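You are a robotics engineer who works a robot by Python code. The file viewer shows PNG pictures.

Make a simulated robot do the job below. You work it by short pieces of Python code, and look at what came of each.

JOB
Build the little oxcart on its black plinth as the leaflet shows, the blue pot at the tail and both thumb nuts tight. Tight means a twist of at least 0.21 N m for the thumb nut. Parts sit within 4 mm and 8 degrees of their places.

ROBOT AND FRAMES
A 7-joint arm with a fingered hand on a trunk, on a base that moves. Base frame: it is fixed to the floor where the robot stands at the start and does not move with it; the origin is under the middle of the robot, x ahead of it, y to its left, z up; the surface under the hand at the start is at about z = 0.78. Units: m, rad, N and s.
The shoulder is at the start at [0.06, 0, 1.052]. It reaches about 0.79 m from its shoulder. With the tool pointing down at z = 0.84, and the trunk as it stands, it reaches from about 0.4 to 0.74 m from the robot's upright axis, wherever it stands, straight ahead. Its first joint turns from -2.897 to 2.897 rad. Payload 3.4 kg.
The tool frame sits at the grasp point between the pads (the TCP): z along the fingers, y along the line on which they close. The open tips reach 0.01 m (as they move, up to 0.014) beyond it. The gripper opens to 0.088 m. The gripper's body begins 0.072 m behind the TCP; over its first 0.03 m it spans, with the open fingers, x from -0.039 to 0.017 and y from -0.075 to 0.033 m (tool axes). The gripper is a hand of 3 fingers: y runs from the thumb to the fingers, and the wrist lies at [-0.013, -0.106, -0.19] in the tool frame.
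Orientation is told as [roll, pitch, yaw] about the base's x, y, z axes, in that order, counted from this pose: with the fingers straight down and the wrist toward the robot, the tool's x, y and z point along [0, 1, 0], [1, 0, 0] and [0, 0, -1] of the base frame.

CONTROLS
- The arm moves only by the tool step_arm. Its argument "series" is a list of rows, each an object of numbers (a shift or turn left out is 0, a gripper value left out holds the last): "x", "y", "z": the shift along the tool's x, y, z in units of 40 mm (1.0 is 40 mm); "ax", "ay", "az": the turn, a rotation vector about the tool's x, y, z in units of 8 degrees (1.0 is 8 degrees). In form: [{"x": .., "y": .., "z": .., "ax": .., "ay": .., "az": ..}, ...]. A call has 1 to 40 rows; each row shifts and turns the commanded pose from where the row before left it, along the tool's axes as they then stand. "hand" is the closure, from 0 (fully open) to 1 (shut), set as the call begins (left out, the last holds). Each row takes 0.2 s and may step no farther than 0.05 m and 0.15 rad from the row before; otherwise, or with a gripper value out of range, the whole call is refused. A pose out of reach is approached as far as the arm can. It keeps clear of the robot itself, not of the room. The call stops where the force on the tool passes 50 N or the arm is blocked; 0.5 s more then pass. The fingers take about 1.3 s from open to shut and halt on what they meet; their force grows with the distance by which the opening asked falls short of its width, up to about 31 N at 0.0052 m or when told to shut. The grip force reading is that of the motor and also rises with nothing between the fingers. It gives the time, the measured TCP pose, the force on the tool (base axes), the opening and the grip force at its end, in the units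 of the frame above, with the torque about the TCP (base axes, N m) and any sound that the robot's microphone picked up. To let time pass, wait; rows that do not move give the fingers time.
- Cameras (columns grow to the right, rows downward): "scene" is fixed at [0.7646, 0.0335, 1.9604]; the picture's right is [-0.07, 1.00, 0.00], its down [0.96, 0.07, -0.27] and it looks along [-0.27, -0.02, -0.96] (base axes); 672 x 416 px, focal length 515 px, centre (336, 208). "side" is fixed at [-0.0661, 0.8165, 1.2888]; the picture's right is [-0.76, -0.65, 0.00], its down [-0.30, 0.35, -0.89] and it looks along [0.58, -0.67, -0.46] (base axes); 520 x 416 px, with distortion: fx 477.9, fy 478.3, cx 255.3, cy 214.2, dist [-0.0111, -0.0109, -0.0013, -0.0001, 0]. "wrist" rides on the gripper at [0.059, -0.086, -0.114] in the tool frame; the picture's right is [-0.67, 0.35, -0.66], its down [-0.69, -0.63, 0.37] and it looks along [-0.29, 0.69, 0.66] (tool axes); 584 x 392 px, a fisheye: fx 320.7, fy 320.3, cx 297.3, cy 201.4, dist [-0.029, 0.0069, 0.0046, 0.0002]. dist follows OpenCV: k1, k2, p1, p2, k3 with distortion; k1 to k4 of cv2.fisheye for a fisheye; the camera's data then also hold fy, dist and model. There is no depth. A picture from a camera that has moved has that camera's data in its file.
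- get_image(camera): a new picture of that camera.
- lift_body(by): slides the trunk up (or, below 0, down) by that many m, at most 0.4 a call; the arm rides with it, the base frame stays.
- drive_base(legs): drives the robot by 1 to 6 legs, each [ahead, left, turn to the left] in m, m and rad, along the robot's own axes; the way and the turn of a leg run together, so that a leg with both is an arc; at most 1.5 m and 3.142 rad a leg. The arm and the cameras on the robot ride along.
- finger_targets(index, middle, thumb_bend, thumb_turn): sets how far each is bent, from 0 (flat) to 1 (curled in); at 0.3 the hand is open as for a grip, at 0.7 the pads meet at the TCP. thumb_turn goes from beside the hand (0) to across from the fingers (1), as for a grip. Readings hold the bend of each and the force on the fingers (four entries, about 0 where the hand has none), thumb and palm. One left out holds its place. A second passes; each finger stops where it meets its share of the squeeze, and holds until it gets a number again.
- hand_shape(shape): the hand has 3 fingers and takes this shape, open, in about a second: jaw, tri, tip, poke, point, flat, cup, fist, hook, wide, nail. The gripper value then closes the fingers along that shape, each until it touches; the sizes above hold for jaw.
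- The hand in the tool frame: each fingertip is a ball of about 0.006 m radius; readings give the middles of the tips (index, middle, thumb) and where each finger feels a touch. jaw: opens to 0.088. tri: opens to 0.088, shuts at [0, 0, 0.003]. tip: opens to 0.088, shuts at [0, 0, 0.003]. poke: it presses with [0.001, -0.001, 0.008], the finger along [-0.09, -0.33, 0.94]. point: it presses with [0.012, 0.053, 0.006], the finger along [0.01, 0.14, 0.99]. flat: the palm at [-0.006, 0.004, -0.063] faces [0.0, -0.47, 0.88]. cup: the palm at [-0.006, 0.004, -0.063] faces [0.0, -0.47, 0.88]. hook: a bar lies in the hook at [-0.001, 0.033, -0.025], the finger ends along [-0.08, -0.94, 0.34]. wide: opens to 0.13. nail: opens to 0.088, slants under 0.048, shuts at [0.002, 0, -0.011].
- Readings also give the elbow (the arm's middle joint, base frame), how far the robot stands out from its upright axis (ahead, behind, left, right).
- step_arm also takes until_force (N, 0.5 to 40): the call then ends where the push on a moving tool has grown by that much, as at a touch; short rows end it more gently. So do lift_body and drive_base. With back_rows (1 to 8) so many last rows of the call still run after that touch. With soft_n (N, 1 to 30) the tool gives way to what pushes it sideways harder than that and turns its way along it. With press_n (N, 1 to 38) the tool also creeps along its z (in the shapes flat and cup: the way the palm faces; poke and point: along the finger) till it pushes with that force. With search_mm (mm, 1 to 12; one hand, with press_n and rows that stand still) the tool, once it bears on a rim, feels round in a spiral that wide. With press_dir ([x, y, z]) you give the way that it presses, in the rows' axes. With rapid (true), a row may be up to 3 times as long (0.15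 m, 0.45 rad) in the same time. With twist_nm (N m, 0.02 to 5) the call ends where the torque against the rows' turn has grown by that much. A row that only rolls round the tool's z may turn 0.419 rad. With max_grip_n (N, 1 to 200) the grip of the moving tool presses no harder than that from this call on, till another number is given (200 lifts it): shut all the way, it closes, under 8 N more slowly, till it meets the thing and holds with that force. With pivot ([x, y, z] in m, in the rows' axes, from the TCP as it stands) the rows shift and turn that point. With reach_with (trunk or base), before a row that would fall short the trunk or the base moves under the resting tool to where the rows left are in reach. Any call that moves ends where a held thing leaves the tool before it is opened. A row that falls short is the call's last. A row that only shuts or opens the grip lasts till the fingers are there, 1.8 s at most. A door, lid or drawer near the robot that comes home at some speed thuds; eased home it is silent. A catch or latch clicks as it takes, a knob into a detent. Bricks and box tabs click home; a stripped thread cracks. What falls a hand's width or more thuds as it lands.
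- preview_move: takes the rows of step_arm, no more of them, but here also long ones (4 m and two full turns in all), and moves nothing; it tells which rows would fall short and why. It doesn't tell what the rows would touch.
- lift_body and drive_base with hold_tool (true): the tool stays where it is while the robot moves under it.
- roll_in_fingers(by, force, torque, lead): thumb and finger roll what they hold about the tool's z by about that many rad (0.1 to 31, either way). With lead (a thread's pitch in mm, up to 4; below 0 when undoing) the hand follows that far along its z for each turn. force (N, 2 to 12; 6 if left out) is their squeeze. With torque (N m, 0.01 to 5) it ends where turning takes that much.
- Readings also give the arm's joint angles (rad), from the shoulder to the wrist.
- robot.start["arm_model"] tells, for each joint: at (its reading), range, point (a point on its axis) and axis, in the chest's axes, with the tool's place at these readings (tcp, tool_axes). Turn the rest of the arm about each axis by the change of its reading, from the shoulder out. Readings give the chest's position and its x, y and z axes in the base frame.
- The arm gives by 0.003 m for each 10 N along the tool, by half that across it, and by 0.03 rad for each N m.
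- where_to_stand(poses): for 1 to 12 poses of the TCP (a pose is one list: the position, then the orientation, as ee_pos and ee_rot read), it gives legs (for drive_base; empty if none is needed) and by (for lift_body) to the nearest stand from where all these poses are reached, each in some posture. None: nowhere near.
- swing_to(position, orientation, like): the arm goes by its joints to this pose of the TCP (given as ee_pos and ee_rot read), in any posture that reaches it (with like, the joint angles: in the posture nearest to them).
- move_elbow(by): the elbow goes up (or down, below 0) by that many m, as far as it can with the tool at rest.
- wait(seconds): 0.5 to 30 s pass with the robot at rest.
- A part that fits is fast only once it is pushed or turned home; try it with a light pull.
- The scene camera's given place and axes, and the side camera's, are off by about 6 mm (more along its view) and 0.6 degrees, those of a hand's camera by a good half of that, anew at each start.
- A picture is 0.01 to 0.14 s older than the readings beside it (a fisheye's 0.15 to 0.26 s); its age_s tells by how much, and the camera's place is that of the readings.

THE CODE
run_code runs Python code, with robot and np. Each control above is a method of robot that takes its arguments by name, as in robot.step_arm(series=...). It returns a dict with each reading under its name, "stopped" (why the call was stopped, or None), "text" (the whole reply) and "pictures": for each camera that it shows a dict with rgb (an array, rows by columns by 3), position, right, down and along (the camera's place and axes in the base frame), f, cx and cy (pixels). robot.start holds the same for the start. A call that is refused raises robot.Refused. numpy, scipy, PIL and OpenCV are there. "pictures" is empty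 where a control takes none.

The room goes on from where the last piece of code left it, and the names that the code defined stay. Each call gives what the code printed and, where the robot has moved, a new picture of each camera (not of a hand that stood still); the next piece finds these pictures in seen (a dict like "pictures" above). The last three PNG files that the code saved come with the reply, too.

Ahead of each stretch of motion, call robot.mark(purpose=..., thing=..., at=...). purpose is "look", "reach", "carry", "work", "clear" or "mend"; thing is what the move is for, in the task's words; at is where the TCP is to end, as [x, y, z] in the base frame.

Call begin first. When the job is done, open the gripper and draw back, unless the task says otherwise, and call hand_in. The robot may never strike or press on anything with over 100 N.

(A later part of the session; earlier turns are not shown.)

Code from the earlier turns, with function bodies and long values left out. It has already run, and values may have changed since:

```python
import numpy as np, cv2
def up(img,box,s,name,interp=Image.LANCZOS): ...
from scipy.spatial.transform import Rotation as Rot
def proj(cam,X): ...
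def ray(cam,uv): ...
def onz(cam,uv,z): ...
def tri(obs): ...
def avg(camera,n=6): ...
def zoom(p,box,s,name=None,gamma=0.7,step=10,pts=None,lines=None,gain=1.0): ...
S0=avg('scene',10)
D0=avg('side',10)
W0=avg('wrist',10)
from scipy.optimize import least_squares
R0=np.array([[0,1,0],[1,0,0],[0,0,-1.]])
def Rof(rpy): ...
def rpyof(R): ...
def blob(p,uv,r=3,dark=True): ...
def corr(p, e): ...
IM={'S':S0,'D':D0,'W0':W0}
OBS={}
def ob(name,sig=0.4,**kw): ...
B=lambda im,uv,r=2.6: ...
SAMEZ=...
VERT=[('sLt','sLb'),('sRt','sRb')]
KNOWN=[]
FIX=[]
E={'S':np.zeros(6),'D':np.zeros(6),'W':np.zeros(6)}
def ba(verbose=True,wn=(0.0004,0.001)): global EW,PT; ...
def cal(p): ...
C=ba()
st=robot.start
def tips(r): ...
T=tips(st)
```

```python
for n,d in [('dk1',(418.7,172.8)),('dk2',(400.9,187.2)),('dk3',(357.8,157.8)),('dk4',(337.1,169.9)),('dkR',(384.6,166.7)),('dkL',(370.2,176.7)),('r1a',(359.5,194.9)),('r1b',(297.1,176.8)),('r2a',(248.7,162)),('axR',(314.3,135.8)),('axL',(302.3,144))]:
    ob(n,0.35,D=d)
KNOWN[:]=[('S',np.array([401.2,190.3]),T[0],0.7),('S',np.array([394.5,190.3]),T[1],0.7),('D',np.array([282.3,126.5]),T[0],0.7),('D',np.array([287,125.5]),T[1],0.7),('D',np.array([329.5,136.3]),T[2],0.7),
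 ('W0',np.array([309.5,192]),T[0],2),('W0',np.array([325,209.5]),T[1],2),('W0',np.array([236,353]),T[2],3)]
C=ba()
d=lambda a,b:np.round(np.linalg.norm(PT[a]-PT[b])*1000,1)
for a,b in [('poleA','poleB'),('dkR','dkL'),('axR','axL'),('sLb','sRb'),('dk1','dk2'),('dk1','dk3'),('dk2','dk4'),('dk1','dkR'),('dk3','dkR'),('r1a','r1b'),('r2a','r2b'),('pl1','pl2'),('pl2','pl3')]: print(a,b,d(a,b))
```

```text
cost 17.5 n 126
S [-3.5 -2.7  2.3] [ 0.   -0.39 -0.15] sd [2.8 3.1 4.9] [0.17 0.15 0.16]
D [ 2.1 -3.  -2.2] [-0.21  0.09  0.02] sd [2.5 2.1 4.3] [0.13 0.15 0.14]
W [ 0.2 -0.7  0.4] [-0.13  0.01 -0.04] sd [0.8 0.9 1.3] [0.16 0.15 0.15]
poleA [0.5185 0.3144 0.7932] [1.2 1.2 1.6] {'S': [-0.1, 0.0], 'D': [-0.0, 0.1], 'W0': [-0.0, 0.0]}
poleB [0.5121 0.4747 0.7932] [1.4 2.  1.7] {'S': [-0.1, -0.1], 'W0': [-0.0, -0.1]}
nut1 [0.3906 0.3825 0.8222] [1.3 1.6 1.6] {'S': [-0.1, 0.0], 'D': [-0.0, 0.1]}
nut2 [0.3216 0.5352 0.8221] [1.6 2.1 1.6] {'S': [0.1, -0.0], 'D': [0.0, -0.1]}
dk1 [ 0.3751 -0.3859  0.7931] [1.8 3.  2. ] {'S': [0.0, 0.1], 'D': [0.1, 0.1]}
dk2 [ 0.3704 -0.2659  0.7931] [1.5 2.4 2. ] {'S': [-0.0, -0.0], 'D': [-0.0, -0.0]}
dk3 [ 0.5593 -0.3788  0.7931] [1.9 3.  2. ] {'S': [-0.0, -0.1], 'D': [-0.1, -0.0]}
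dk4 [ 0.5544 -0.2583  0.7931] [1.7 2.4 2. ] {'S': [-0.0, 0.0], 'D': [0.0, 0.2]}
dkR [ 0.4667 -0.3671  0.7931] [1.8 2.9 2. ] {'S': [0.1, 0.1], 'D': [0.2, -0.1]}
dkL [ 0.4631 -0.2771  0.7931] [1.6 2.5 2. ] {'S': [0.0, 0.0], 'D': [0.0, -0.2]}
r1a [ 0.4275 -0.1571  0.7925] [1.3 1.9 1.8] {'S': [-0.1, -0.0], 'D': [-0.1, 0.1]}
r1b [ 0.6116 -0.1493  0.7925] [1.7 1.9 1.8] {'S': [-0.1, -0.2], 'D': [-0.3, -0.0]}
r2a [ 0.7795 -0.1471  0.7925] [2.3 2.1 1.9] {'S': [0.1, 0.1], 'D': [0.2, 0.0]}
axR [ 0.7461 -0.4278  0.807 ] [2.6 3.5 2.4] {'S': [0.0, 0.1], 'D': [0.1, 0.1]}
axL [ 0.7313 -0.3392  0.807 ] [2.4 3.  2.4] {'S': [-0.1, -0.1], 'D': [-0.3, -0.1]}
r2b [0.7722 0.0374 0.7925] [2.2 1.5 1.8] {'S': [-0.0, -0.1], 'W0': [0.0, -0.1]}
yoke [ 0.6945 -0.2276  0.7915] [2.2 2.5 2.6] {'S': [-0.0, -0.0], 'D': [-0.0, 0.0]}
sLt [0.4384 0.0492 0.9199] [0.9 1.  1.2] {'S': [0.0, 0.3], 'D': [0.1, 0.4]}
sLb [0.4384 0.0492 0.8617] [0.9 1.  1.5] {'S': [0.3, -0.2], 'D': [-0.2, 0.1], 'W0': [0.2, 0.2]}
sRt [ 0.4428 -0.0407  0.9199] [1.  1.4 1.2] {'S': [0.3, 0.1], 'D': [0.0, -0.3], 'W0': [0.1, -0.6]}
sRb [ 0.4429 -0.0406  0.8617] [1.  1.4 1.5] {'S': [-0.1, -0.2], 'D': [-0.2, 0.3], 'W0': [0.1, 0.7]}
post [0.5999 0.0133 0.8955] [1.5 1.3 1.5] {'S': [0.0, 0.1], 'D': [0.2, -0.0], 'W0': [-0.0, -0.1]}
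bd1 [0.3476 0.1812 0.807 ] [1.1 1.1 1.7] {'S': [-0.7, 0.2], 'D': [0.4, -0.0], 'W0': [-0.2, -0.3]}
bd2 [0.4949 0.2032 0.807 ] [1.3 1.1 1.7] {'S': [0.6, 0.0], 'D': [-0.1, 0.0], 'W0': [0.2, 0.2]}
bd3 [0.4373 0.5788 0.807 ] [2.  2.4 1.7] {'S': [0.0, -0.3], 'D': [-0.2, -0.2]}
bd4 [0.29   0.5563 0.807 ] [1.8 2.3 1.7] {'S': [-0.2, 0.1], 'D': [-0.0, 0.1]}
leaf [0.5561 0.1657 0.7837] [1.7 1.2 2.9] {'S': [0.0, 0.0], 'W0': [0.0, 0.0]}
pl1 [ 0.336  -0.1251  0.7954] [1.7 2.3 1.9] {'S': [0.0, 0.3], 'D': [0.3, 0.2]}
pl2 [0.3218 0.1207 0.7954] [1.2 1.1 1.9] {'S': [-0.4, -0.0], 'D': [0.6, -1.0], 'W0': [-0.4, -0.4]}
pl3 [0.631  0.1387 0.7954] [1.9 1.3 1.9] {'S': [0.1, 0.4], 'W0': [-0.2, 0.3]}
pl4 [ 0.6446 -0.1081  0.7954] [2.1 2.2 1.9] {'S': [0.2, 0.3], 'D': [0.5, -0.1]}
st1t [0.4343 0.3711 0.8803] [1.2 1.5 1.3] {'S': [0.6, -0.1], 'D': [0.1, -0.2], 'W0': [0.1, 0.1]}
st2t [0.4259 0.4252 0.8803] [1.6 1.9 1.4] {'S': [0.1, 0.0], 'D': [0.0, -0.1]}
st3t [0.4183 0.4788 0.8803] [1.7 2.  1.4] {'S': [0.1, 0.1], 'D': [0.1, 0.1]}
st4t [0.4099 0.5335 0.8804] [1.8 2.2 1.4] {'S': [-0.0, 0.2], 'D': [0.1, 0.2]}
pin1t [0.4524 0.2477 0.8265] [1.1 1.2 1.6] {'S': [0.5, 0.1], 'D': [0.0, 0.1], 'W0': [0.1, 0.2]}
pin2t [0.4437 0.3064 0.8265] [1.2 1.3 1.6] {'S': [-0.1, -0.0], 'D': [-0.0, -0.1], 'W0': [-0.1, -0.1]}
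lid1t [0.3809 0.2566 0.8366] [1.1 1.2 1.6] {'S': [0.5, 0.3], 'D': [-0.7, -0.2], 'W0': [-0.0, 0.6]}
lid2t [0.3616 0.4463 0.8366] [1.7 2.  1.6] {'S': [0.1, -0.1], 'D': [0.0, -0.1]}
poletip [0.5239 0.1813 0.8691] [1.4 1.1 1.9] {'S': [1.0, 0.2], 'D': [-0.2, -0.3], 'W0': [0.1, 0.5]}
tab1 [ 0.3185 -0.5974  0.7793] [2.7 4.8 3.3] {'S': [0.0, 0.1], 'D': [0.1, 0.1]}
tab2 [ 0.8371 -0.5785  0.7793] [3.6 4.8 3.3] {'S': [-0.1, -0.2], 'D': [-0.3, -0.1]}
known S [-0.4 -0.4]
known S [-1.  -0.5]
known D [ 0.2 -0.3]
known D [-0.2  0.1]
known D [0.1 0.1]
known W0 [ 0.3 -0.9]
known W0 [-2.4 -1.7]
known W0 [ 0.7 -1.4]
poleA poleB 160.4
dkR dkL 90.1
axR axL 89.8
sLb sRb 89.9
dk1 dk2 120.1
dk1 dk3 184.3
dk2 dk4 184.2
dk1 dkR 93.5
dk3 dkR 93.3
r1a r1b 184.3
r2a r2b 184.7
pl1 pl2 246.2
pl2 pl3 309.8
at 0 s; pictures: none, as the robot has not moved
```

```python
S,D=C['S'],C['D']
t2=lambda s,d:tri([(S,s),(D,d)])
def circ(c,r,n=(0,0,1),N=48):
    n=np.array(n,float);n/=np.linalg.norm(n);a=np.cross(n,[0.3,0.5,0.81]);a/=np.linalg.norm(a);b=np.cross(n,a)
    t=np.linspace(0,2*np.pi,N+1);return np.array(c)+r*(np.outer(np.cos(t),a)+np.outer(np.sin(t),b))
def fitcirc(obs,x0,vertical=False):
    def f(x):
        n=(np.cos(x[4]),np.sin(x[4]),0) if vertical else (0,0,1)
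        P_=circ(x[:3],x[3],n,720);r=[]
        for cam,pts in obs:
            U=proj(cam,P_)
            for p in pts:
                i=np.argmin(np.linalg.norm(U[:-1]-p,axis=1));t=U[i+1]-U[i];t/=np.linalg.norm(t);e=np.array(p)-U[i]
                r.append(t[0]*e[1]-t[1]*e[0])
        return np.array(r)
    s=least_squares(f,x0,x_scale=0.001,diff_step=1e-4);return np.round(s.x,4),np.round(np.abs(s.fun).max(),2)
print('ring tail',t2((201.8,184.3),(399.3,174.6)))
print('ring front',t2((196.2,235.3),(357.2,163.8)))
print('blue rim',t2((112.5,181.0),(425.9,145.5)))
print('white rim',t2((190.7,278.9),(324,147.6)))
print('hub1 face',t2((133.2,257.3),(354.5,129.3)))
print('leaf top right',t2((425.2,326.3),(173.5,100.3)))
print('leaf bot left',t2((590,269),(56,337.5)))
print('deck corners',[np.round(onz(S,u,0.7931)[0],4) for u in [(175.3,167.5),(233.3,169),(164.5,254.3),(225.7,255.8)]])
print('axle ends',[np.round(onz(S,u,0.794)[0],4) for u in [(95,332),(211.5,322.3),(99.5,331),(207.2,322.7)]])
print('axle block',[np.round(onz(S,u,0.807)[0],4) for u in [(117.3,323.3),(116.5,336.7),(185.8,317.6),(186,330.7),(146.7,327.7),(156,326.8)]])
print('yoke ends',[np.round(onz(S,u,0.786)[0],4) for u in [(227,274.5),(234.3,274.7),(219.2,351.4),(226.8,351.7)]])
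print('pole',[np.round(onz(S,u,0.7932)[0],4) for u in [(440.7,247.4),(440.7,255.5),(580.8,252.6),(581,260.3)]], t2((452.3,251),(208,245.3)))
print('rails',[np.round(onz(S,u,0.7925)[0],4) for u in [(268.6,192.5),(275,192.6),(249,350.8),(249,358),(351.3,354.3),(351.3,361.8)]])
print('trunk box',t2((421,96),(395,285)))
zoom(S0,(62,212,165,298),14,'a.png',gamma=0.6,step=5)
zoom(D0,(325,92,400,165),18,'b.png',gamma=0.6,step=5)
zoom(S0,(270,0,470,165),6,'c.png',gamma=0.5)
```

```text
ring tail (array([ 0.40329537, -0.32343935,  0.80017539]), [array([-0.02, -0.03]), array([-0.03,  0.01])])
ring front (array([ 0.52705818, -0.31814397,  0.80060769]), [array([-0.02, -0.04]), array([-0.03,  0.01])])
blue rim (array([ 0.41863705, -0.52454726,  0.82425861]), [array([0.1, 0.2]), array([ 0.17, -0.06])])
white rim (array([ 0.63126207, -0.30717965,  0.82710307]), [array([0.15, 0.23]), array([ 0.21, -0.05])])
hub1 face (array([ 0.60070001, -0.42646683,  0.86021802]), [array([0.9 , 1.48]), array([ 1.23, -0.37])])
leaf top right (array([0.70591217, 0.17424303, 1.04313189]), [array([-0.51, -0.49]), array([-0.57, -0.02])])
leaf bot left (array([0.53410196, 0.58734686, 0.78286507]), [array([-0.45, -0.25]), array([-0.73, -0.03])])
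deck corners [array([ 0.3637, -0.3955,  0.7931]), array([ 0.3572, -0.2555,  0.7931]), array([ 0.5753, -0.3864,  0.7931]), array([ 0.5683, -0.2456,  0.7931])]
axle ends [array([ 0.7589, -0.5105,  0.794 ]), array([ 0.7188, -0.2569,  0.794 ]), array([ 0.7561, -0.501 ,  0.794 ]), array([ 0.7203, -0.2662,  0.794 ])]
axle block [array([ 0.7369, -0.4594,  0.807 ]), array([ 0.7652, -0.4557,  0.807 ]), array([ 0.7135, -0.3114,  0.807 ]), array([ 0.7412, -0.3067,  0.807 ]), array([ 0.7414, -0.3934,  0.807 ]), array([ 0.7379, -0.3734,  0.807 ])]
yoke ends [array([ 0.6098, -0.2385,  0.786 ]), array([ 0.609 , -0.2218,  0.786 ]), array([ 0.7792, -0.2331,  0.786 ]), array([ 0.7785, -0.2164,  0.786 ])]
pole [array([0.512 , 0.2451, 0.7932]), array([0.5308, 0.2455, 0.7932]), array([0.5002, 0.5646, 0.7932]), array([0.5181, 0.5642, 0.7932])] (array([0.52130123, 0.2686263 , 0.8078239 ]), [array([-0.06, -0.06]), array([-0.1 ,  0.01])])
rails [array([ 0.4096, -0.1644,  0.7925]), array([ 0.4087, -0.1492,  0.7925]), array([ 0.7729, -0.1669,  0.7925]), array([ 0.7879, -0.165 ,  0.7925]), array([0.7633, 0.0564, 0.7925]), array([0.7789, 0.0574, 0.7925])]
trunk box (array([0.16317598, 0.18603971, 0.83878289]), [array([1.67, 3.19]), array([ 5.35, -1.23])])
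at 0 s; pictures: a.png, b.png, c.png
```

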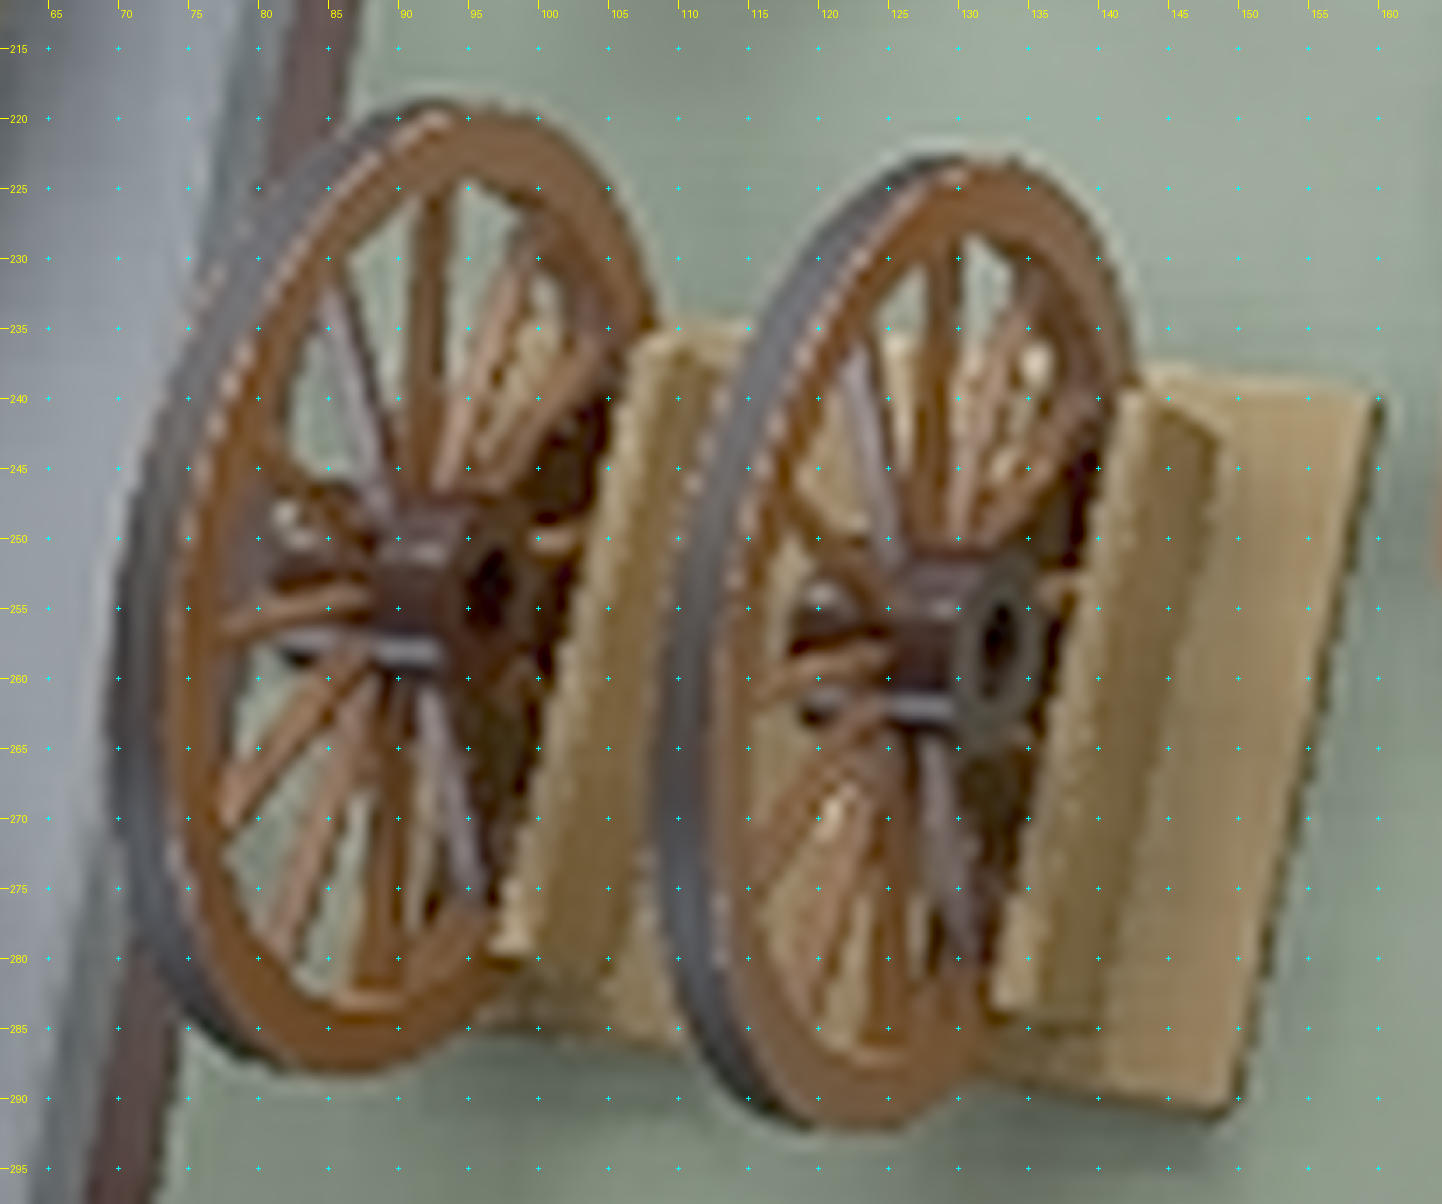

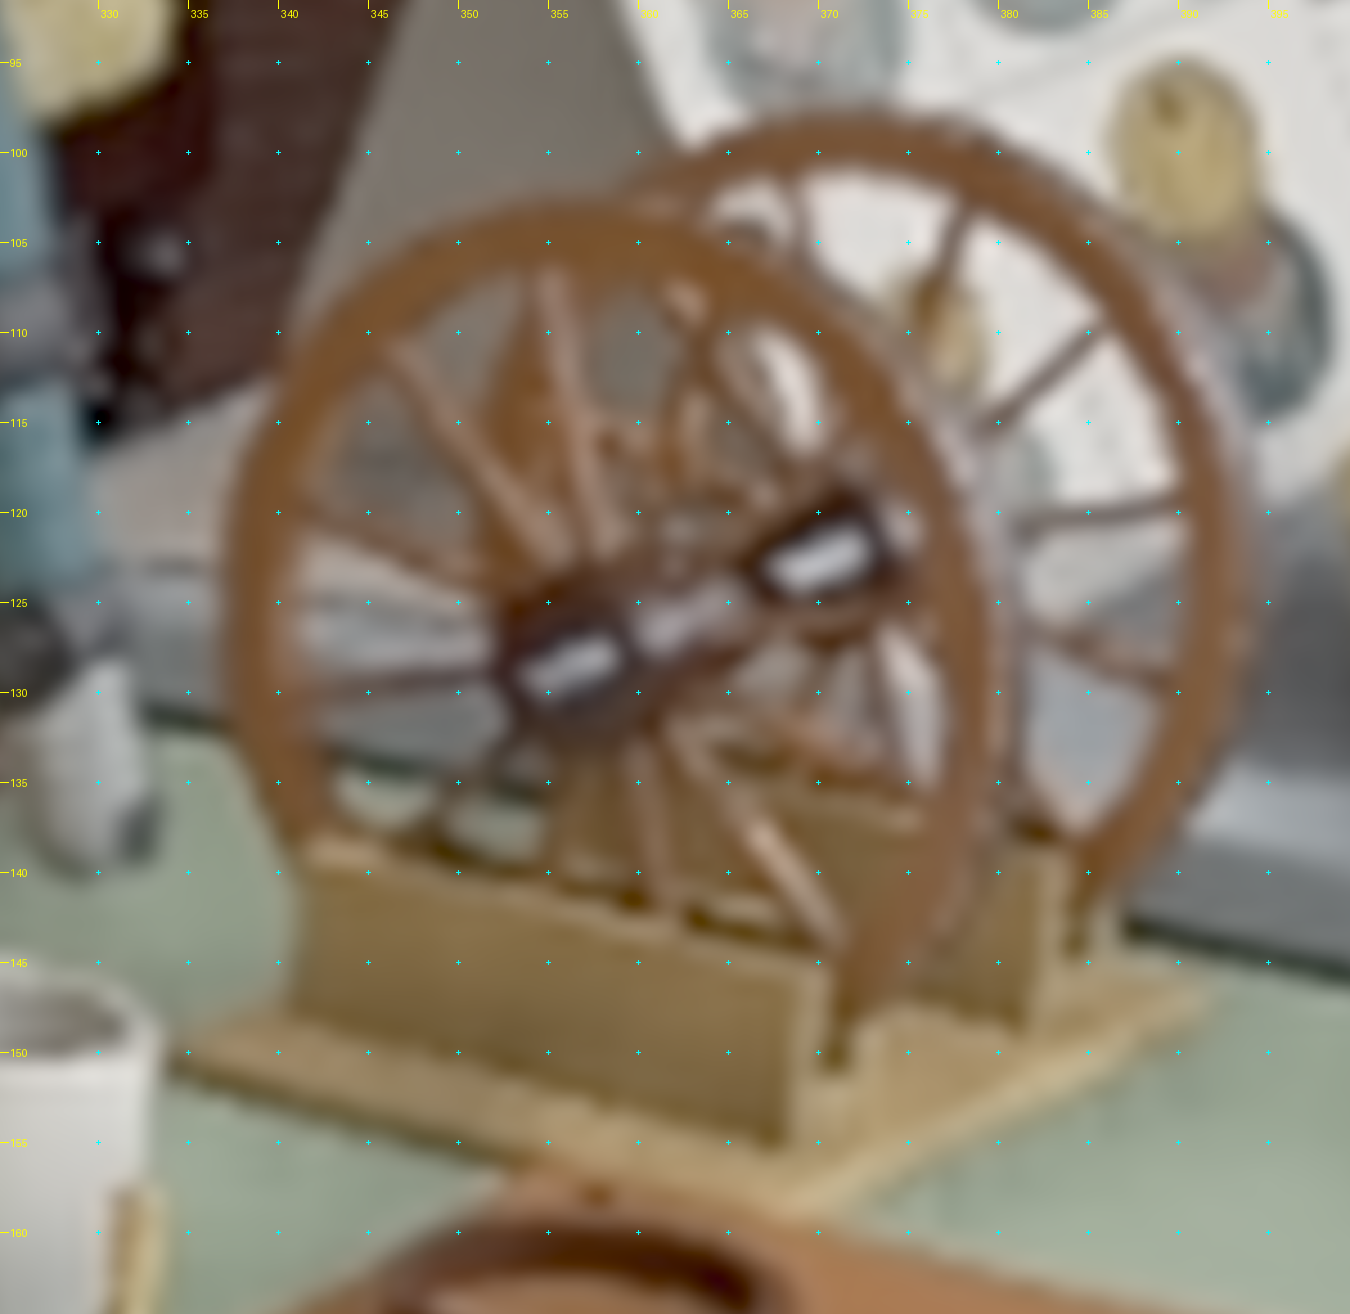

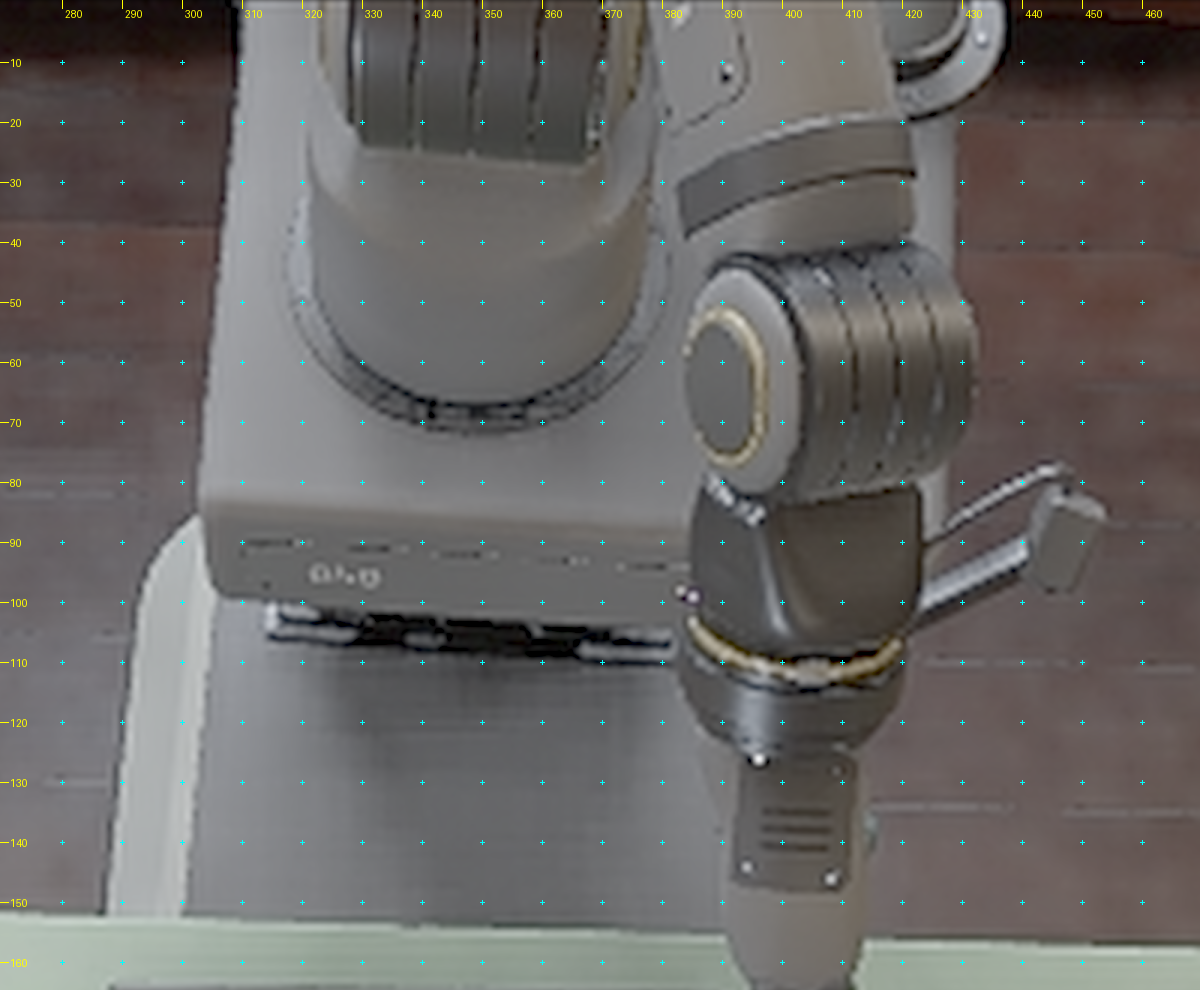

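```python
w1=fitcirc([(S,[(129.5,224.2),(122,231),(118.5,237.5),(115,248),(113.3,258),(112.8,270),(113.2,280),(116,288.5),(123,292.3),(129,290),(137,225.7),(140.3,231),(142.3,237)]),(D,[(336.6,127),(338,117),(341.5,110),(348,104.6),(356,102.8),(365,105.5),(372,111.5),(377.3,120),(379.6,130),(378.5,139),(338,136)])],[0.6,-0.44,0.86,0.075,1.57],True)
w2=fitcirc([(S,[(92.5,220),(85,227),(80.5,233),(77.5,239.5),(74.8,249),(73.5,260),(74,272),(77,282),(86.5,288.3),(93,286),(101,220.8),(105.5,226),(108.3,233)]),(D,[(363,100),(371,97.7),(379,99.5),(386,104.5),(391,112),(393.8,122),(393,131),(390,138)])],[0.6,-0.52,0.86,0.075,1.57],True)
print(w1,w2)
AM=robot.start['arm_model'];Q0=np.array(AM['at']);AX=np.array(AM['axis']);AX/=np.linalg.norm(AX,axis=1)[:,None];AP=np.array(AM['point']);QR=np.array(AM['range'])
def fk(q):
    R=np.eye(3);t=np.zeros(3);pts=[]
    for i in range(7):
        pts.append(R@AP[i]+t)
        Ri=Rot.from_rotvec(AX[i]*(q[i]-Q0[i])).as_matrix();ti=AP[i]-Ri@AP[i]
        t=R@ti+t;R=R@Ri
    return R@np.array(AM['tcp'])+t,R@np.array(AM['tool_axes']).T,np.array(pts)
def ik(p,R,base=(0,0,0),zc=1.0516,q0=None):
    Rb=Rot.from_euler('z',base[2]).as_matrix();pl=Rb.T@(np.array(p)-np.array([base[0],base[1],zc]));Rl=Rb.T@R
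    q0=Q0 if q0 is None else q0
    def f(q):
        a,b,pts=fk(q);return np.r_[(a-pl)*100,Rot.from_matrix(b@Rl.T).as_rotvec()*20,0.02*(q-q0),0.1*q[2]]
    s=least_squares(f,np.clip(q0,QR[:,0]+1e-3,QR[:,1]-1e-3),bounds=(QR[:,0],QR[:,1]))
    return s.x,np.linalg.norm(s.fun[:3])*10,np.degrees(np.linalg.norm(s.fun[3:6])/20)
def RY(yaw,lean=0,pitch=0):
    # yaw about vertical (deg); lean: wrist toward tool +x (deg); pitch: wrist toward tool +y (deg)
    return Rot.from_euler('z',yaw,degrees=True).as_matrix()@R0@Rot.from_euler('y',-lean,degrees=True).as_matrix()@Rot.from_euler('x',pitch,degrees=True).as_matrix()
print(RY(0,10)@np.array([0,0,-1]),RY(0,0,10)@np.array([0,0,-1]))
def chk(name,p,R,bases):
    for b in bases:
        q,e,a=ik(p,R,b[:3],b[3] if len(b)>3 else 1.0516);print(name,b,np.round(q,2),round(e,1),round(a,1))
bs=[(0.07,-0.26,0),(0.07,-0.2,0),(0.0,0,0),(0.05,0,0)]
chk('axle',(0.739,-0.384,0.791),RY(9.3,10),bs[:2])
chk('studs',(0.44,0.004,0.873),RY(3.2,10),bs)
chk('studsHi',(0.44,0.004,0.935),RY(3.2,10),bs)
chk('pole',(0.515,0.39,0.79),RY(2.3),bs[2:])
chk('poleP',(0.52,0.009,0.885),RY(93.2),bs[2:])
```

```text
(array([ 0.6008, -0.4382,  0.8601,  0.0742,  1.5433]), np.float64(1.05)) (array([ 0.5965, -0.5188,  0.86  ,  0.0748,  1.5331]), np.float64(0.42))
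[0.         0.17364818 0.98480775] [0.17364818 0.         0.98480775]
axle (0.07, -0.26, 0) [ 0.3   1.1   0.11  1.13  0.14  0.27 -0.62] 0.0 0.0
axle (0.07, -0.2, 0) [ 0.4   1.17  0.1   0.98  0.3   0.37 -0.86] 0.0 0.0
studs (0.07, -0.26, 0) [-0.92  0.36  0.03  2.11 -1.12  0.68  1.73] 0.0 0.0
studs (0.07, -0.2, 0) [-0.8   0.23  0.03  2.3  -1.26  0.58  1.79] 0.0 0.0
studs (0.0, 0, 0) [-0.02  0.16  0.05  2.41 -2.02  0.17  1.92] 0.0 0.0
studs (0.05, 0, 0) [ 0.19  0.02  0.27  2.57 -1.99  0.18  1.91] 4.8 1.4
studsHi (0.07, -0.26, 0) [-0.91  0.21  0.04  2.07 -0.93  0.78  1.49] 0.0 0.0
studsHi (0.07, -0.2, 0) [-0.78  0.05  0.04  2.27 -0.98  0.68  1.46] 0.0 0.0
studsHi (0.0, 0, 0) [-0.05 -0.04  0.02  2.37 -0.76  0.22  0.65] 0.0 0.0
studsHi (0.05, 0, 0) [-0.05 -0.23  0.04  2.56 -0.75  0.22  0.66] 0.0 0.0
pole (0.0, 0, 0) [-0.83  1.08 -0.01  1.16 -0.85  0.59  1.43] 0.0 0.0
pole (0.05, 0, 0) [-0.91  0.96 -0.01  1.39 -0.98  0.57  1.65] 0.0 0.0
poleP (0.0, 0, 0) [ 0.25  0.78  0.07  1.36  0.61  1.25 -2.09] 0.0 0.0
poleP (0.05, 0, 0) [ 0.2   0.61 -0.02  1.65 -2.45 -1.18  0.93] 0.0 0.0
at 0 s; pictures: none, as the robot has not moved
```

```python
from scipy.spatial.transform import Slerp
np.set_printoptions(suppress=True,precision=4,linewidth=150)
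LAST=robot.start;CMD=None;LOG=[]
def pose(r=None):
    r=r or LAST;return np.array(r['ee_pos'],float),Rof(r['ee_rot'])
def show(r,extra=False):
    global LAST
    LAST=r;LOG.append({k:v for k,v in r.items() if k!='pictures'})
    print('t',r.get('time_s'),'stop',r.get('stopped'),'pos',r['ee_pos'],'rpy',np.round(np.degrees(r['ee_rot']),2),'F',r['contact_force'],'T',r['torque'],'gap',r['finger_gap'],'grip',r['grip_force'],'q',np.round(r['joint angles'],2))
    if extra: print(r['text'])
    else:
        for l in r['text'].split('\n'):
            if any(w in l.lower() for w in ('sound','heard','short','click','thud','crack','search','sank','left the','slid')) and not l.startswith('trunk'): print('  >',l)
    return r
def torows(p,R,poses):
    rows=[]
    for p2,R2 in poses:
        d=R.T@(np.array(p2)-p)/0.04;a=Rot.from_matrix(R.T@R2).as_rotvec()/np.radians(8)
        rows.append(dict(zip(('x','y','z','ax','ay','az'),[float(v) for v in np.r_[d,a]])));p,R=np.array(p2),R2
    return rows
def path(p,R,wps,v=0.036,w=0.11,blend=0.03,ease=True):
    Ps=[np.array(p,float)]+[np.array(a,float) for a,b in wps];Rs=[R]
    for a,b in wps: Rs.append(Rs[-1] if b is None else b)
    DP=[];DR=[]
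    for i in range(len(wps)):
        n=max(2,int(max(np.linalg.norm(Ps[i+1]-Ps[i])/0.001,Rot.from_matrix(Rs[i].T@Rs[i+1]).magnitude()/0.003)))
        s=np.arange(n)/n;DP.append(Ps[i]+np.outer(s,Ps[i+1]-Ps[i]));DR.append(Slerp([0,1],Rot.from_matrix([Rs[i],Rs[i+1]]))(s).as_quat())
    DP=np.vstack(DP+[Ps[-1]]);DR=np.vstack(DR+[Rot.from_matrix(Rs[-1]).as_quat()])
    for i in range(1,len(DR)):
        if DR[i]@DR[i-1]<0: DR[i]*=-1
    k=int(blend/0.001);N=len(DP);SP=DP.copy();SR=DR.copy()
    if len(wps)>1:
        for i in range(N):
            h=min(k,i,N-1-i);SP[i]=DP[i-h:i+h+1].mean(0);SR[i]=DR[i-h:i+h+1].mean(0)
    SR=Rot.from_quat(SR)
    c=np.r_[0,np.cumsum(np.maximum(np.linalg.norm(np.diff(SP,axis=0),axis=1)/v,(SR[:-1].inv()*SR[1:]).magnitude()/w)+1e-9)]
    L=c[-1]
    if ease and L>0.8:
        n=int(np.ceil(L+1.6));wt=np.ones(n);wt[0]=wt[-1]=0.4
        if n>=4: wt[1]=wt[-2]=0.8
    else: n=max(1,int(np.ceil(L-1e-6)));wt=np.ones(n)
    s=np.cumsum(wt)/wt.sum()*L;s[-1]=L
    sl=Slerp(c,SR)
    return [(np.array([np.interp(x,c,SP[:,j]) for j in range(3)]),sl(x).as_matrix()) for x in s]
def go(wps,v=0.036,w=0.11,blend=0.03,ease=True,hold=0,frm=None,extra=False,preview=False,**kw):
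    global CMD
    p,R=frm or CMD or pose()
    ps=path(p,R,wps,v,w,blend,ease);rows=torows(p,R,ps)+[{'x':0.0}]*hold
    if preview: print(len(rows),robot.preview_move(series=rows[:40])['text']);return ps
    assert len(rows)<=40,len(rows)
    r=show(robot.step_arm(series=rows,**kw),extra)
    CMD=ps[-1] if not (r['stopped'] or 'press_n' in kw or 'soft_n' in kw) else None
    pm,Rm=pose();print('  rows',len(rows),'err mm',np.round((pm-ps[-1][0])*1000,1),'deg',np.round(np.degrees(Rot.from_matrix(Rm@ps[-1][1].T).as_rotvec()),2))
    return r
def drive(x,y,h=0.0,**kw):
    global CMD
    bx,by,bh=LAST['robot x, y, heading'];c,s=np.cos(bh),np.sin(bh);dx,dy=x-bx,y-by
    r=show(robot.drive_base(legs=[[float(c*dx+s*dy),float(-s*dx+c*dy),float(h-bh)]],**kw));CMD=None
    print('  base',r['robot x, y, heading'],'chest',r['chest position']);return r
robot.mark(purpose='reach',thing='axle beam',at=[0.739,-0.384,0.791])
r=drive(0.07,-0.24);print(r['text'])
```

```text
t 1.9 stop None pos [0.4783, -0.124, 1.0278] rpy [-0.17 -0.17  0.  ] F [-0.8, -0.1, 0.0] T [-0.01, -0.01, 0.03] gap 0.0875 grip 0.2 q [ 0.03 -0.29  0.39  2.25 -0.22  0.56  0.53]
  base [0.0708, -0.2435, -0.0] chest [0.0712, -0.2411, 1.0514]
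time_s: 1.9
ee_pos: [0.4783, -0.124, 1.0278]
ee_rot: [-0.003, -0.003, 0.0]
contact_force: [-0.8, -0.1, 0.0]
torque: [-0.01, -0.01, 0.03]
finger_gap: 0.0875
grip_force: 0.2
shape: jaw
bend: [0.3, 0.3, 0.3, 0.97]
finger forces: [0.0, 0.0, 0.1, 0.0, 0.0, 0.1]
fingertips: [[0.005, 0.0494, 0.0016], [-0.0085, 0.0497, 0.0035], [0.0005, -0.051, 0.0006]]
joint angles: [0.033, -0.288, 0.391, 2.253, -0.22, 0.559, 0.527]
elbow: [0.0877, -0.2265, 1.3114]
trunk travel left (down, up): [-0.525, 0.065]
robot x, y, heading: [0.0708, -0.2435, -0.0]
stands out: [0.47, 0.269, 0.277, 0.277]
chest position: [0.0712, -0.2411, 1.0514]
chest axes: [[1.0, 0.0, 0.0008], [0.0, 1.0, -0.0013], [-0.0008, 0.0013, 1.0]]
at 2 s; pictures: scene, wrist, side
```

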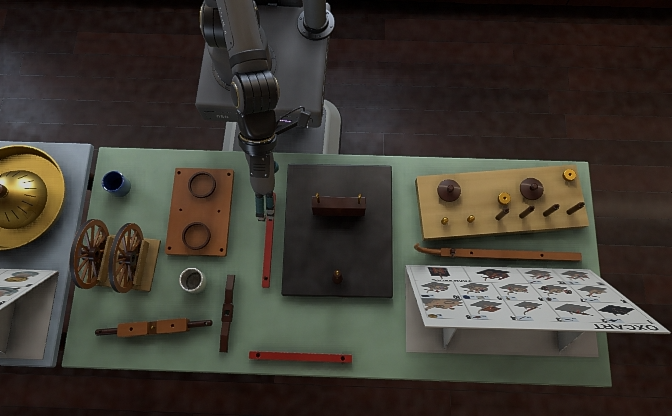

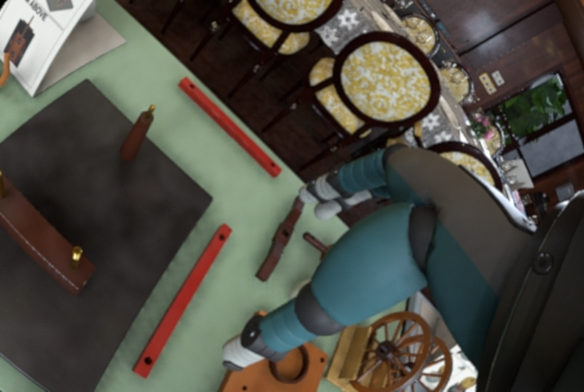

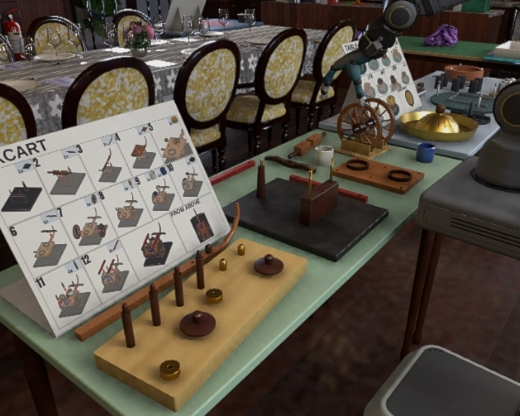

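```python
def wrist(n=4):
    k='W%d'%len([k for k in IM if k[0]=='W']);IM[k]=avg('wrist',n);IM[k]['pose']=pose();return k,cal(IM[k])
k,W=wrist()
for n in ['r1a','r1b','r2a','r2b','post','sRt','sRb','dk4','dk3','pl3','pl4','yoke','leaf']:
    print(n,proj(W,PT[n])[0])
zoom(W,(0,60,330,392),4.3,'a.png',gamma=0.6,pts=proj(W,[PT[n] for n in PT]))
zoom(W,(210,280,470,392),6,'b.png',gamma=0.6,pts=proj(W,[PT[n] for n in PT]))
```

```text
r1a [151.2323 362.4871]
r1b [223.6769 238.7523]
r2a [273.6495 165.4526]
r2b [192.9896  87.2079]
post [154.5085 106.9803]
sRt [ 80.2961 252.9695]
sRb [ 76.0505 268.7433]
dk4 [265.3863 322.5655]
dk3 [324.3544 360.5563]
pl3 [86.9263 79.61  ]
pl4 [214.5    200.1871]
yoke [287.5059 234.3395]
leaf [32.6571 98.5278]
at 2 s; pictures: a.png, b.png
```

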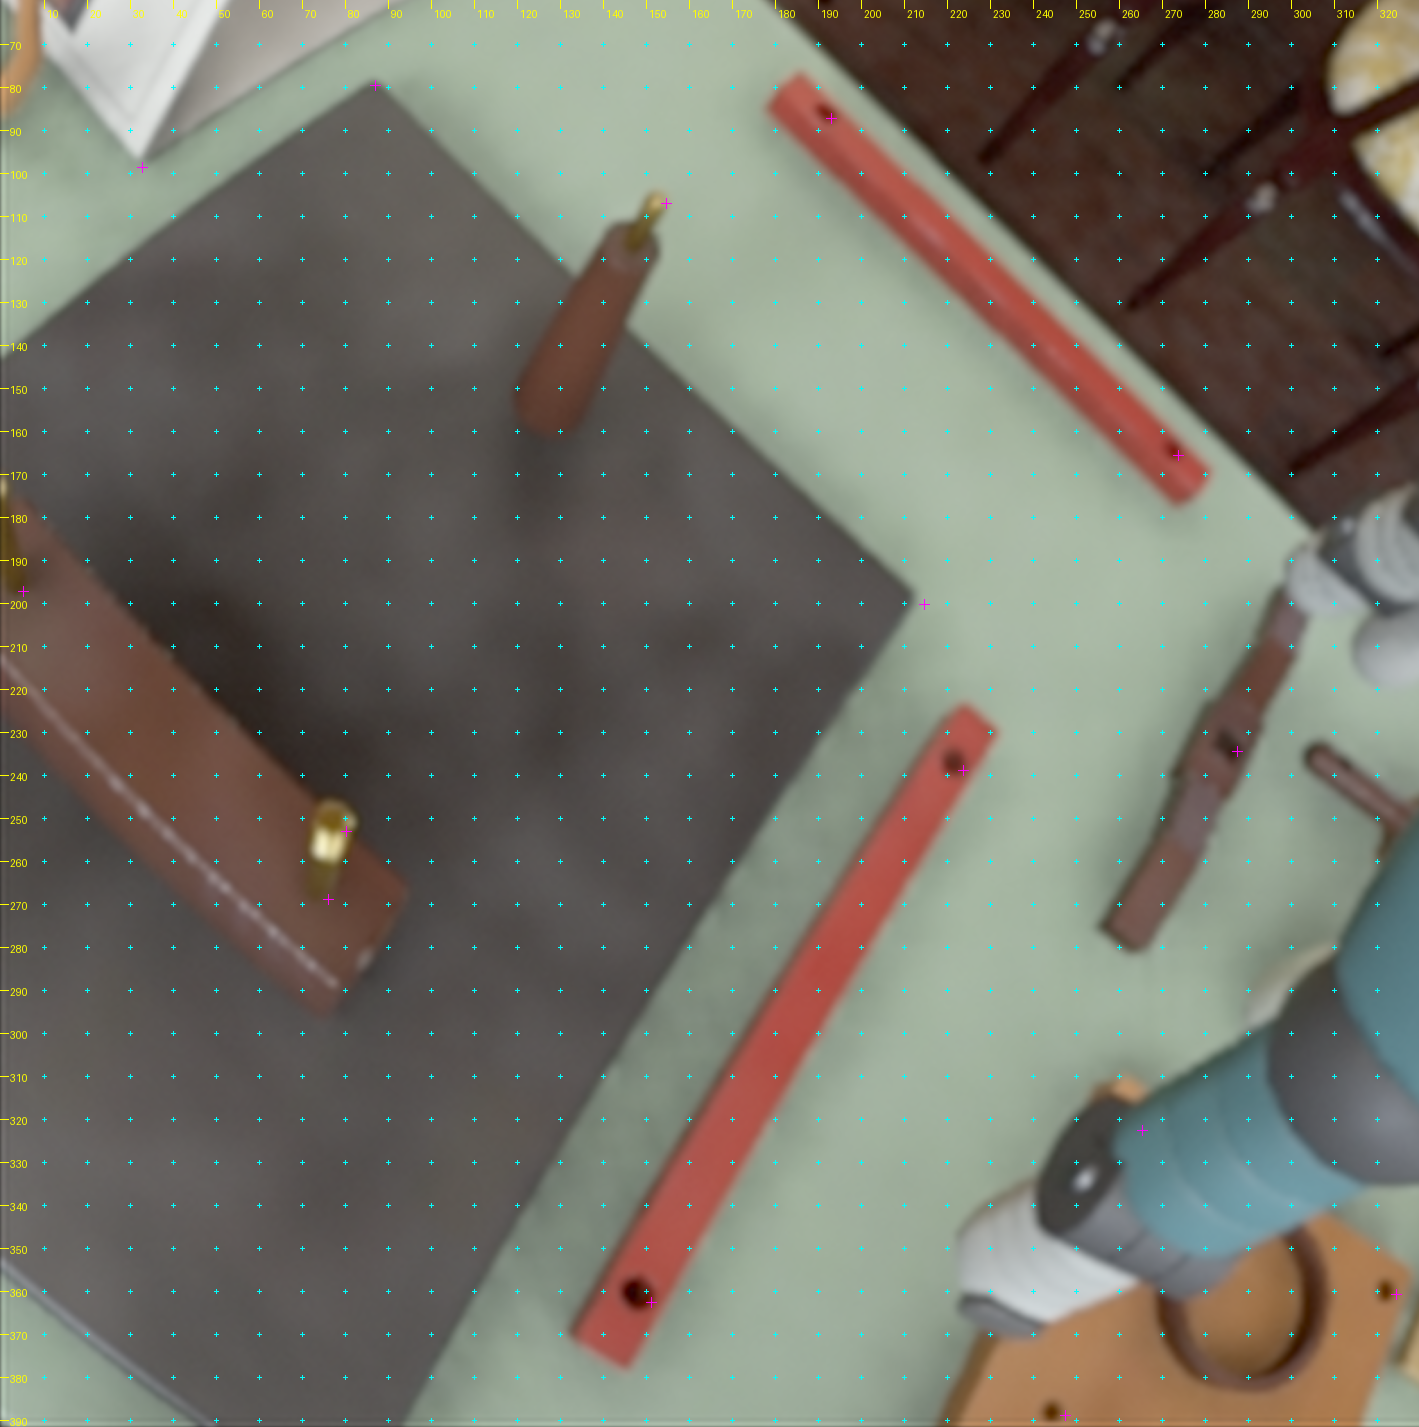

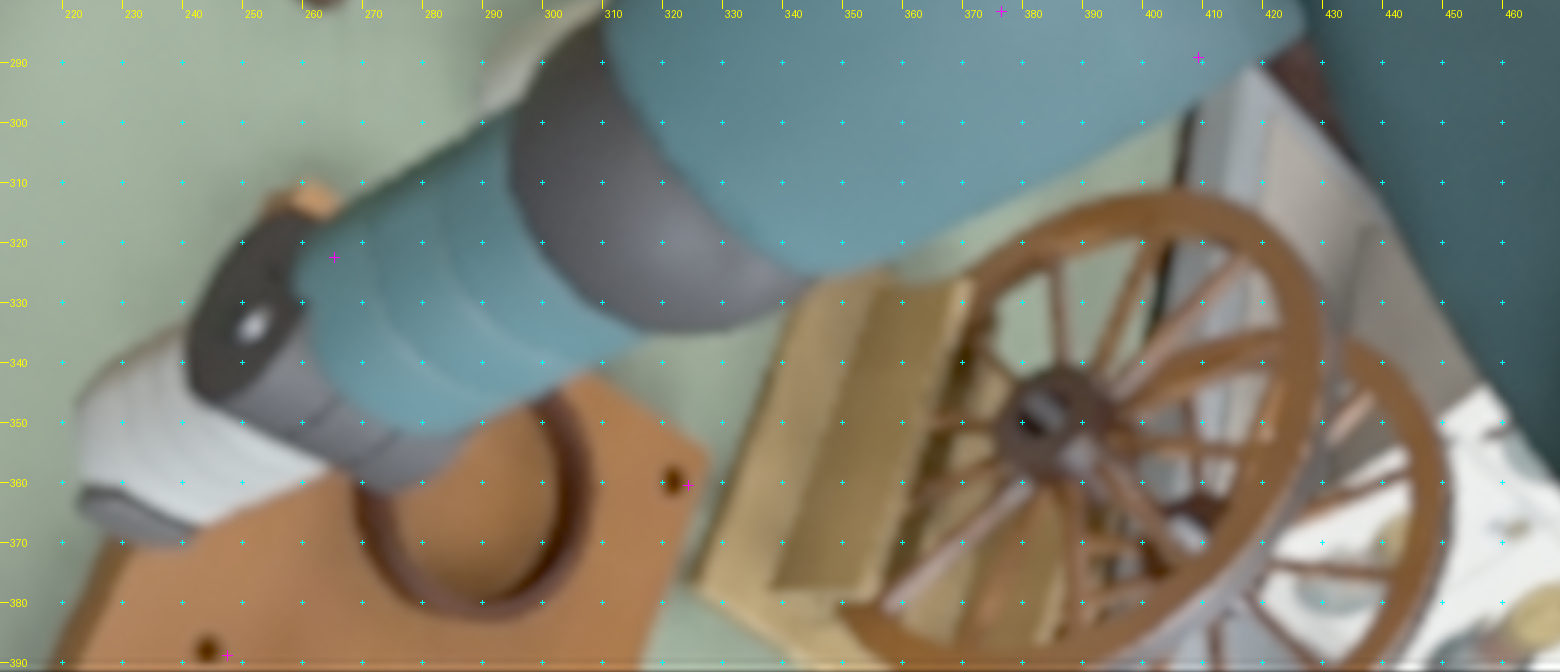

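```python
def obs(k,sig=0.4,**kw):
    for n,v in kw.items():
        if len(v)==3: v=blob(IM[k],v[:2],v[2])
        OBS.setdefault(n,{})[k]=(np.array(v,float),sig)
obs('W1',0.3,r1a=(147.8,360.2,5.5),r1b=(221.5,236.8,4),r2a=(272.3,164.5,3),r2b=(191.3,85.2,3),dk3=(321.8,359.8,3.5),dkL=(244.2,388))
obs('W1',0.7,post=(152.7,106),sRt=(77.3,250.2),sRb=(74,266),pl3=(87,77.8),pl4=(213,198.3),yoke=(284.5,231.8),leaf=(31.8,97))
C=ba(['sLt','sRt','sLb','sRb','post','axL','axR','r1a','r1b','r2a','r2b','dk3','dkL','poleA','tab1'],wn=(0.0005,0.002));print(EW)
p,R=pose();print(R.T@(IM['W1']['position']-p),R.T@IM['W1']['along'],R.T@IM['W1']['right'])
p,R=pose(robot.start);print(R.T@(IM['W0']['position']-p),R.T@IM['W0']['along'],R.T@IM['W0']['right'])
```

```text
cost 24.1 n 152
S [-4.4 -1.4  9.8] [ 0.1  -0.27 -0.16] sd [2.7 2.9 3.7] [0.16 0.14 0.13]
D [ 3.4 -4.2  2.1] [-0.24  0.04  0.05] sd [2.2 2.  3.7] [0.12 0.13 0.13]
W [ 0.6 -0.5  0.8] [-0.13 -0.02 -0.13] sd [0.8 0.8 1.1] [0.14 0.14 0.14]
poleA [0.5175 0.3138 0.7949] [1.1 1.2 1.4] {'S': [-0.1, 0.0], 'D': [0.0, 0.1], 'W0': [-0.0, -0.0]}
dk3 [ 0.5579 -0.3739  0.7946] [1.6 2.3 1.7] {'S': [-0.0, -0.1], 'D': [-0.2, 0.0], 'W1': [0.0, 0.0]}
dkL [ 0.462  -0.2733  0.7945] [1.3 1.8 1.7] {'S': [0.0, -0.2], 'D': [0.2, -0.1], 'W1': [0.1, -0.1]}
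r1a [ 0.4268 -0.1538  0.7944] [1.  1.3 1.6] {'S': [0.1, -0.1], 'D': [-0.1, 0.1], 'W1': [0.1, 0.0]}
r1b [ 0.6101 -0.1463  0.7944] [1.3 1.4 1.6] {'S': [-0.0, -0.1], 'D': [-0.4, -0.1], 'W1': [-0.0, 0.1]}
r2a [ 0.7766 -0.1443  0.7944] [1.9 1.6 1.6] {'S': [0.0, 0.2], 'D': [0.3, -0.0], 'W1': [-0.1, 0.0]}
axR [ 0.7432 -0.4224  0.8087] [2.1 2.7 2.1] {'S': [0.0, 0.1], 'D': [0.1, 0.1]}
axL [ 0.7286 -0.3347  0.8087] [1.9 2.3 2.1] {'S': [-0.0, -0.1], 'D': [-0.2, -0.1]}
r2b [0.769  0.0387 0.7943] [1.7 1.2 1.6] {'S': [-0.0, -0.1], 'W0': [0.0, -0.1], 'W1': [0.0, -0.0]}
sLt [0.438  0.0501 0.9207] [0.9 0.9 1.1] {'S': [-0.1, 0.2], 'D': [0.0, 0.4]}
sLb [0.438  0.0501 0.8629] [0.9 0.9 1.2] {'S': [0.2, -0.2], 'D': [-0.2, 0.0], 'W0': [0.1, 0.1]}
sRt [ 0.4426 -0.0392  0.9207] [0.9 0.9 1.1] {'S': [0.2, 0.1], 'D': [-0.0, -0.3], 'W0': [-0.0, -0.7], 'W1': [0.1, -0.1]}
sRb [ 0.4426 -0.0392  0.8629] [0.9 0.9 1.2] {'S': [-0.3, -0.2], 'D': [-0.2, 0.2], 'W0': [0.1, 0.6], 'W1': [-0.3, 0.2]}
post [0.5985 0.0142 0.8961] [1.2 1.  1.3] {'S': [-0.2, 0.2], 'D': [0.4, 0.1], 'W0': [-0.2, 0.2], 'W1': [0.1, -0.4]}
tab1 [ 0.3189 -0.5908  0.781 ] [2.5 3.9 3. ] {'S': [-0.0, 0.0], 'D': [0.0, 0.0]}
{'W0': array([-0.0002, -0.0002,  0.0001,  0.0001, -0.0007,  0.0011]), 'W1': array([ 0.0002,  0.0002, -0.    , -0.0007,  0.0006, -0.0018])}
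[ 0.0602 -0.0851 -0.1127] [-0.2843  0.6939  0.6615] [-0.6721  0.348  -0.6536]
[ 0.0585 -0.0859 -0.1137] [-0.2846  0.6948  0.6605] [-0.6696  0.3489 -0.6557]
at 2 s; pictures: none, as the robot has not moved
```

```python
print(seen['wrist']['position'],IM['W1']['position'],seen['wrist']['along'],IM['W1']['along'])
def yawof(a,b): # heading (deg) of the normal, for a bar from right point a to left point b
    d=np.array(b)-np.array(a);return np.degrees(np.arctan2(-d[0],d[1]))
ac=(PT['axL']+PT['axR'])/2;ay=yawof(PT['axR'],PT['axL']);print(ac,ay)
Rg=RY(ay,10)
go([((0.70,-0.345,0.93),Rg),((ac[0],ac[1],0.85),Rg)],hand=0.33,preview=True)
r=go([((0.70,-0.345,0.93),Rg),((ac[0],ac[1],0.85),Rg)],hand=0.33)
k,W=wrist();p,R=pose();print(R.T@(IM[k]['position']-p),R.T@IM[k]['along'],R.T@IM[k]['right'])
zoom(W,(0,60,400,392),3.6,'a.png',gamma=0.6,pts=proj(W,[PT[n] for n in PT]))
```

```text
[ 0.3929 -0.0635  1.1401] [ 0.3929 -0.0635  1.1401] [ 0.6959 -0.2863 -0.6586] [ 0.6959 -0.2863 -0.6586]
[ 0.7359 -0.3786  0.8087] 9.452021721847904
14 every row is in reach
fingertips at the last pose, as now bent (base frame): [[0.783, -0.366, 0.846], [0.787, -0.38, 0.847], [0.686, -0.387, 0.848]]
t 5.4 stop None pos [0.7341, -0.377, 0.8485] rpy [-9.91  0.    9.28] F [-0.1, 0.0, 0.1] T [0.02, 0.0, -0.02] gap 0.0565 grip 0.1 q [ 0.42  0.97  0.26  1.18 -0.11  0.36 -0.47]
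  rows 14 err mm [-1.8  1.6 -1.5] deg [ 0.09  0.01 -0.17]
[ 0.0576 -0.0836 -0.1122] [-0.2839  0.6954  0.6601] [-0.6696  0.349  -0.6557]
at 5 s; pictures: scene, wrist, side, a.png
```

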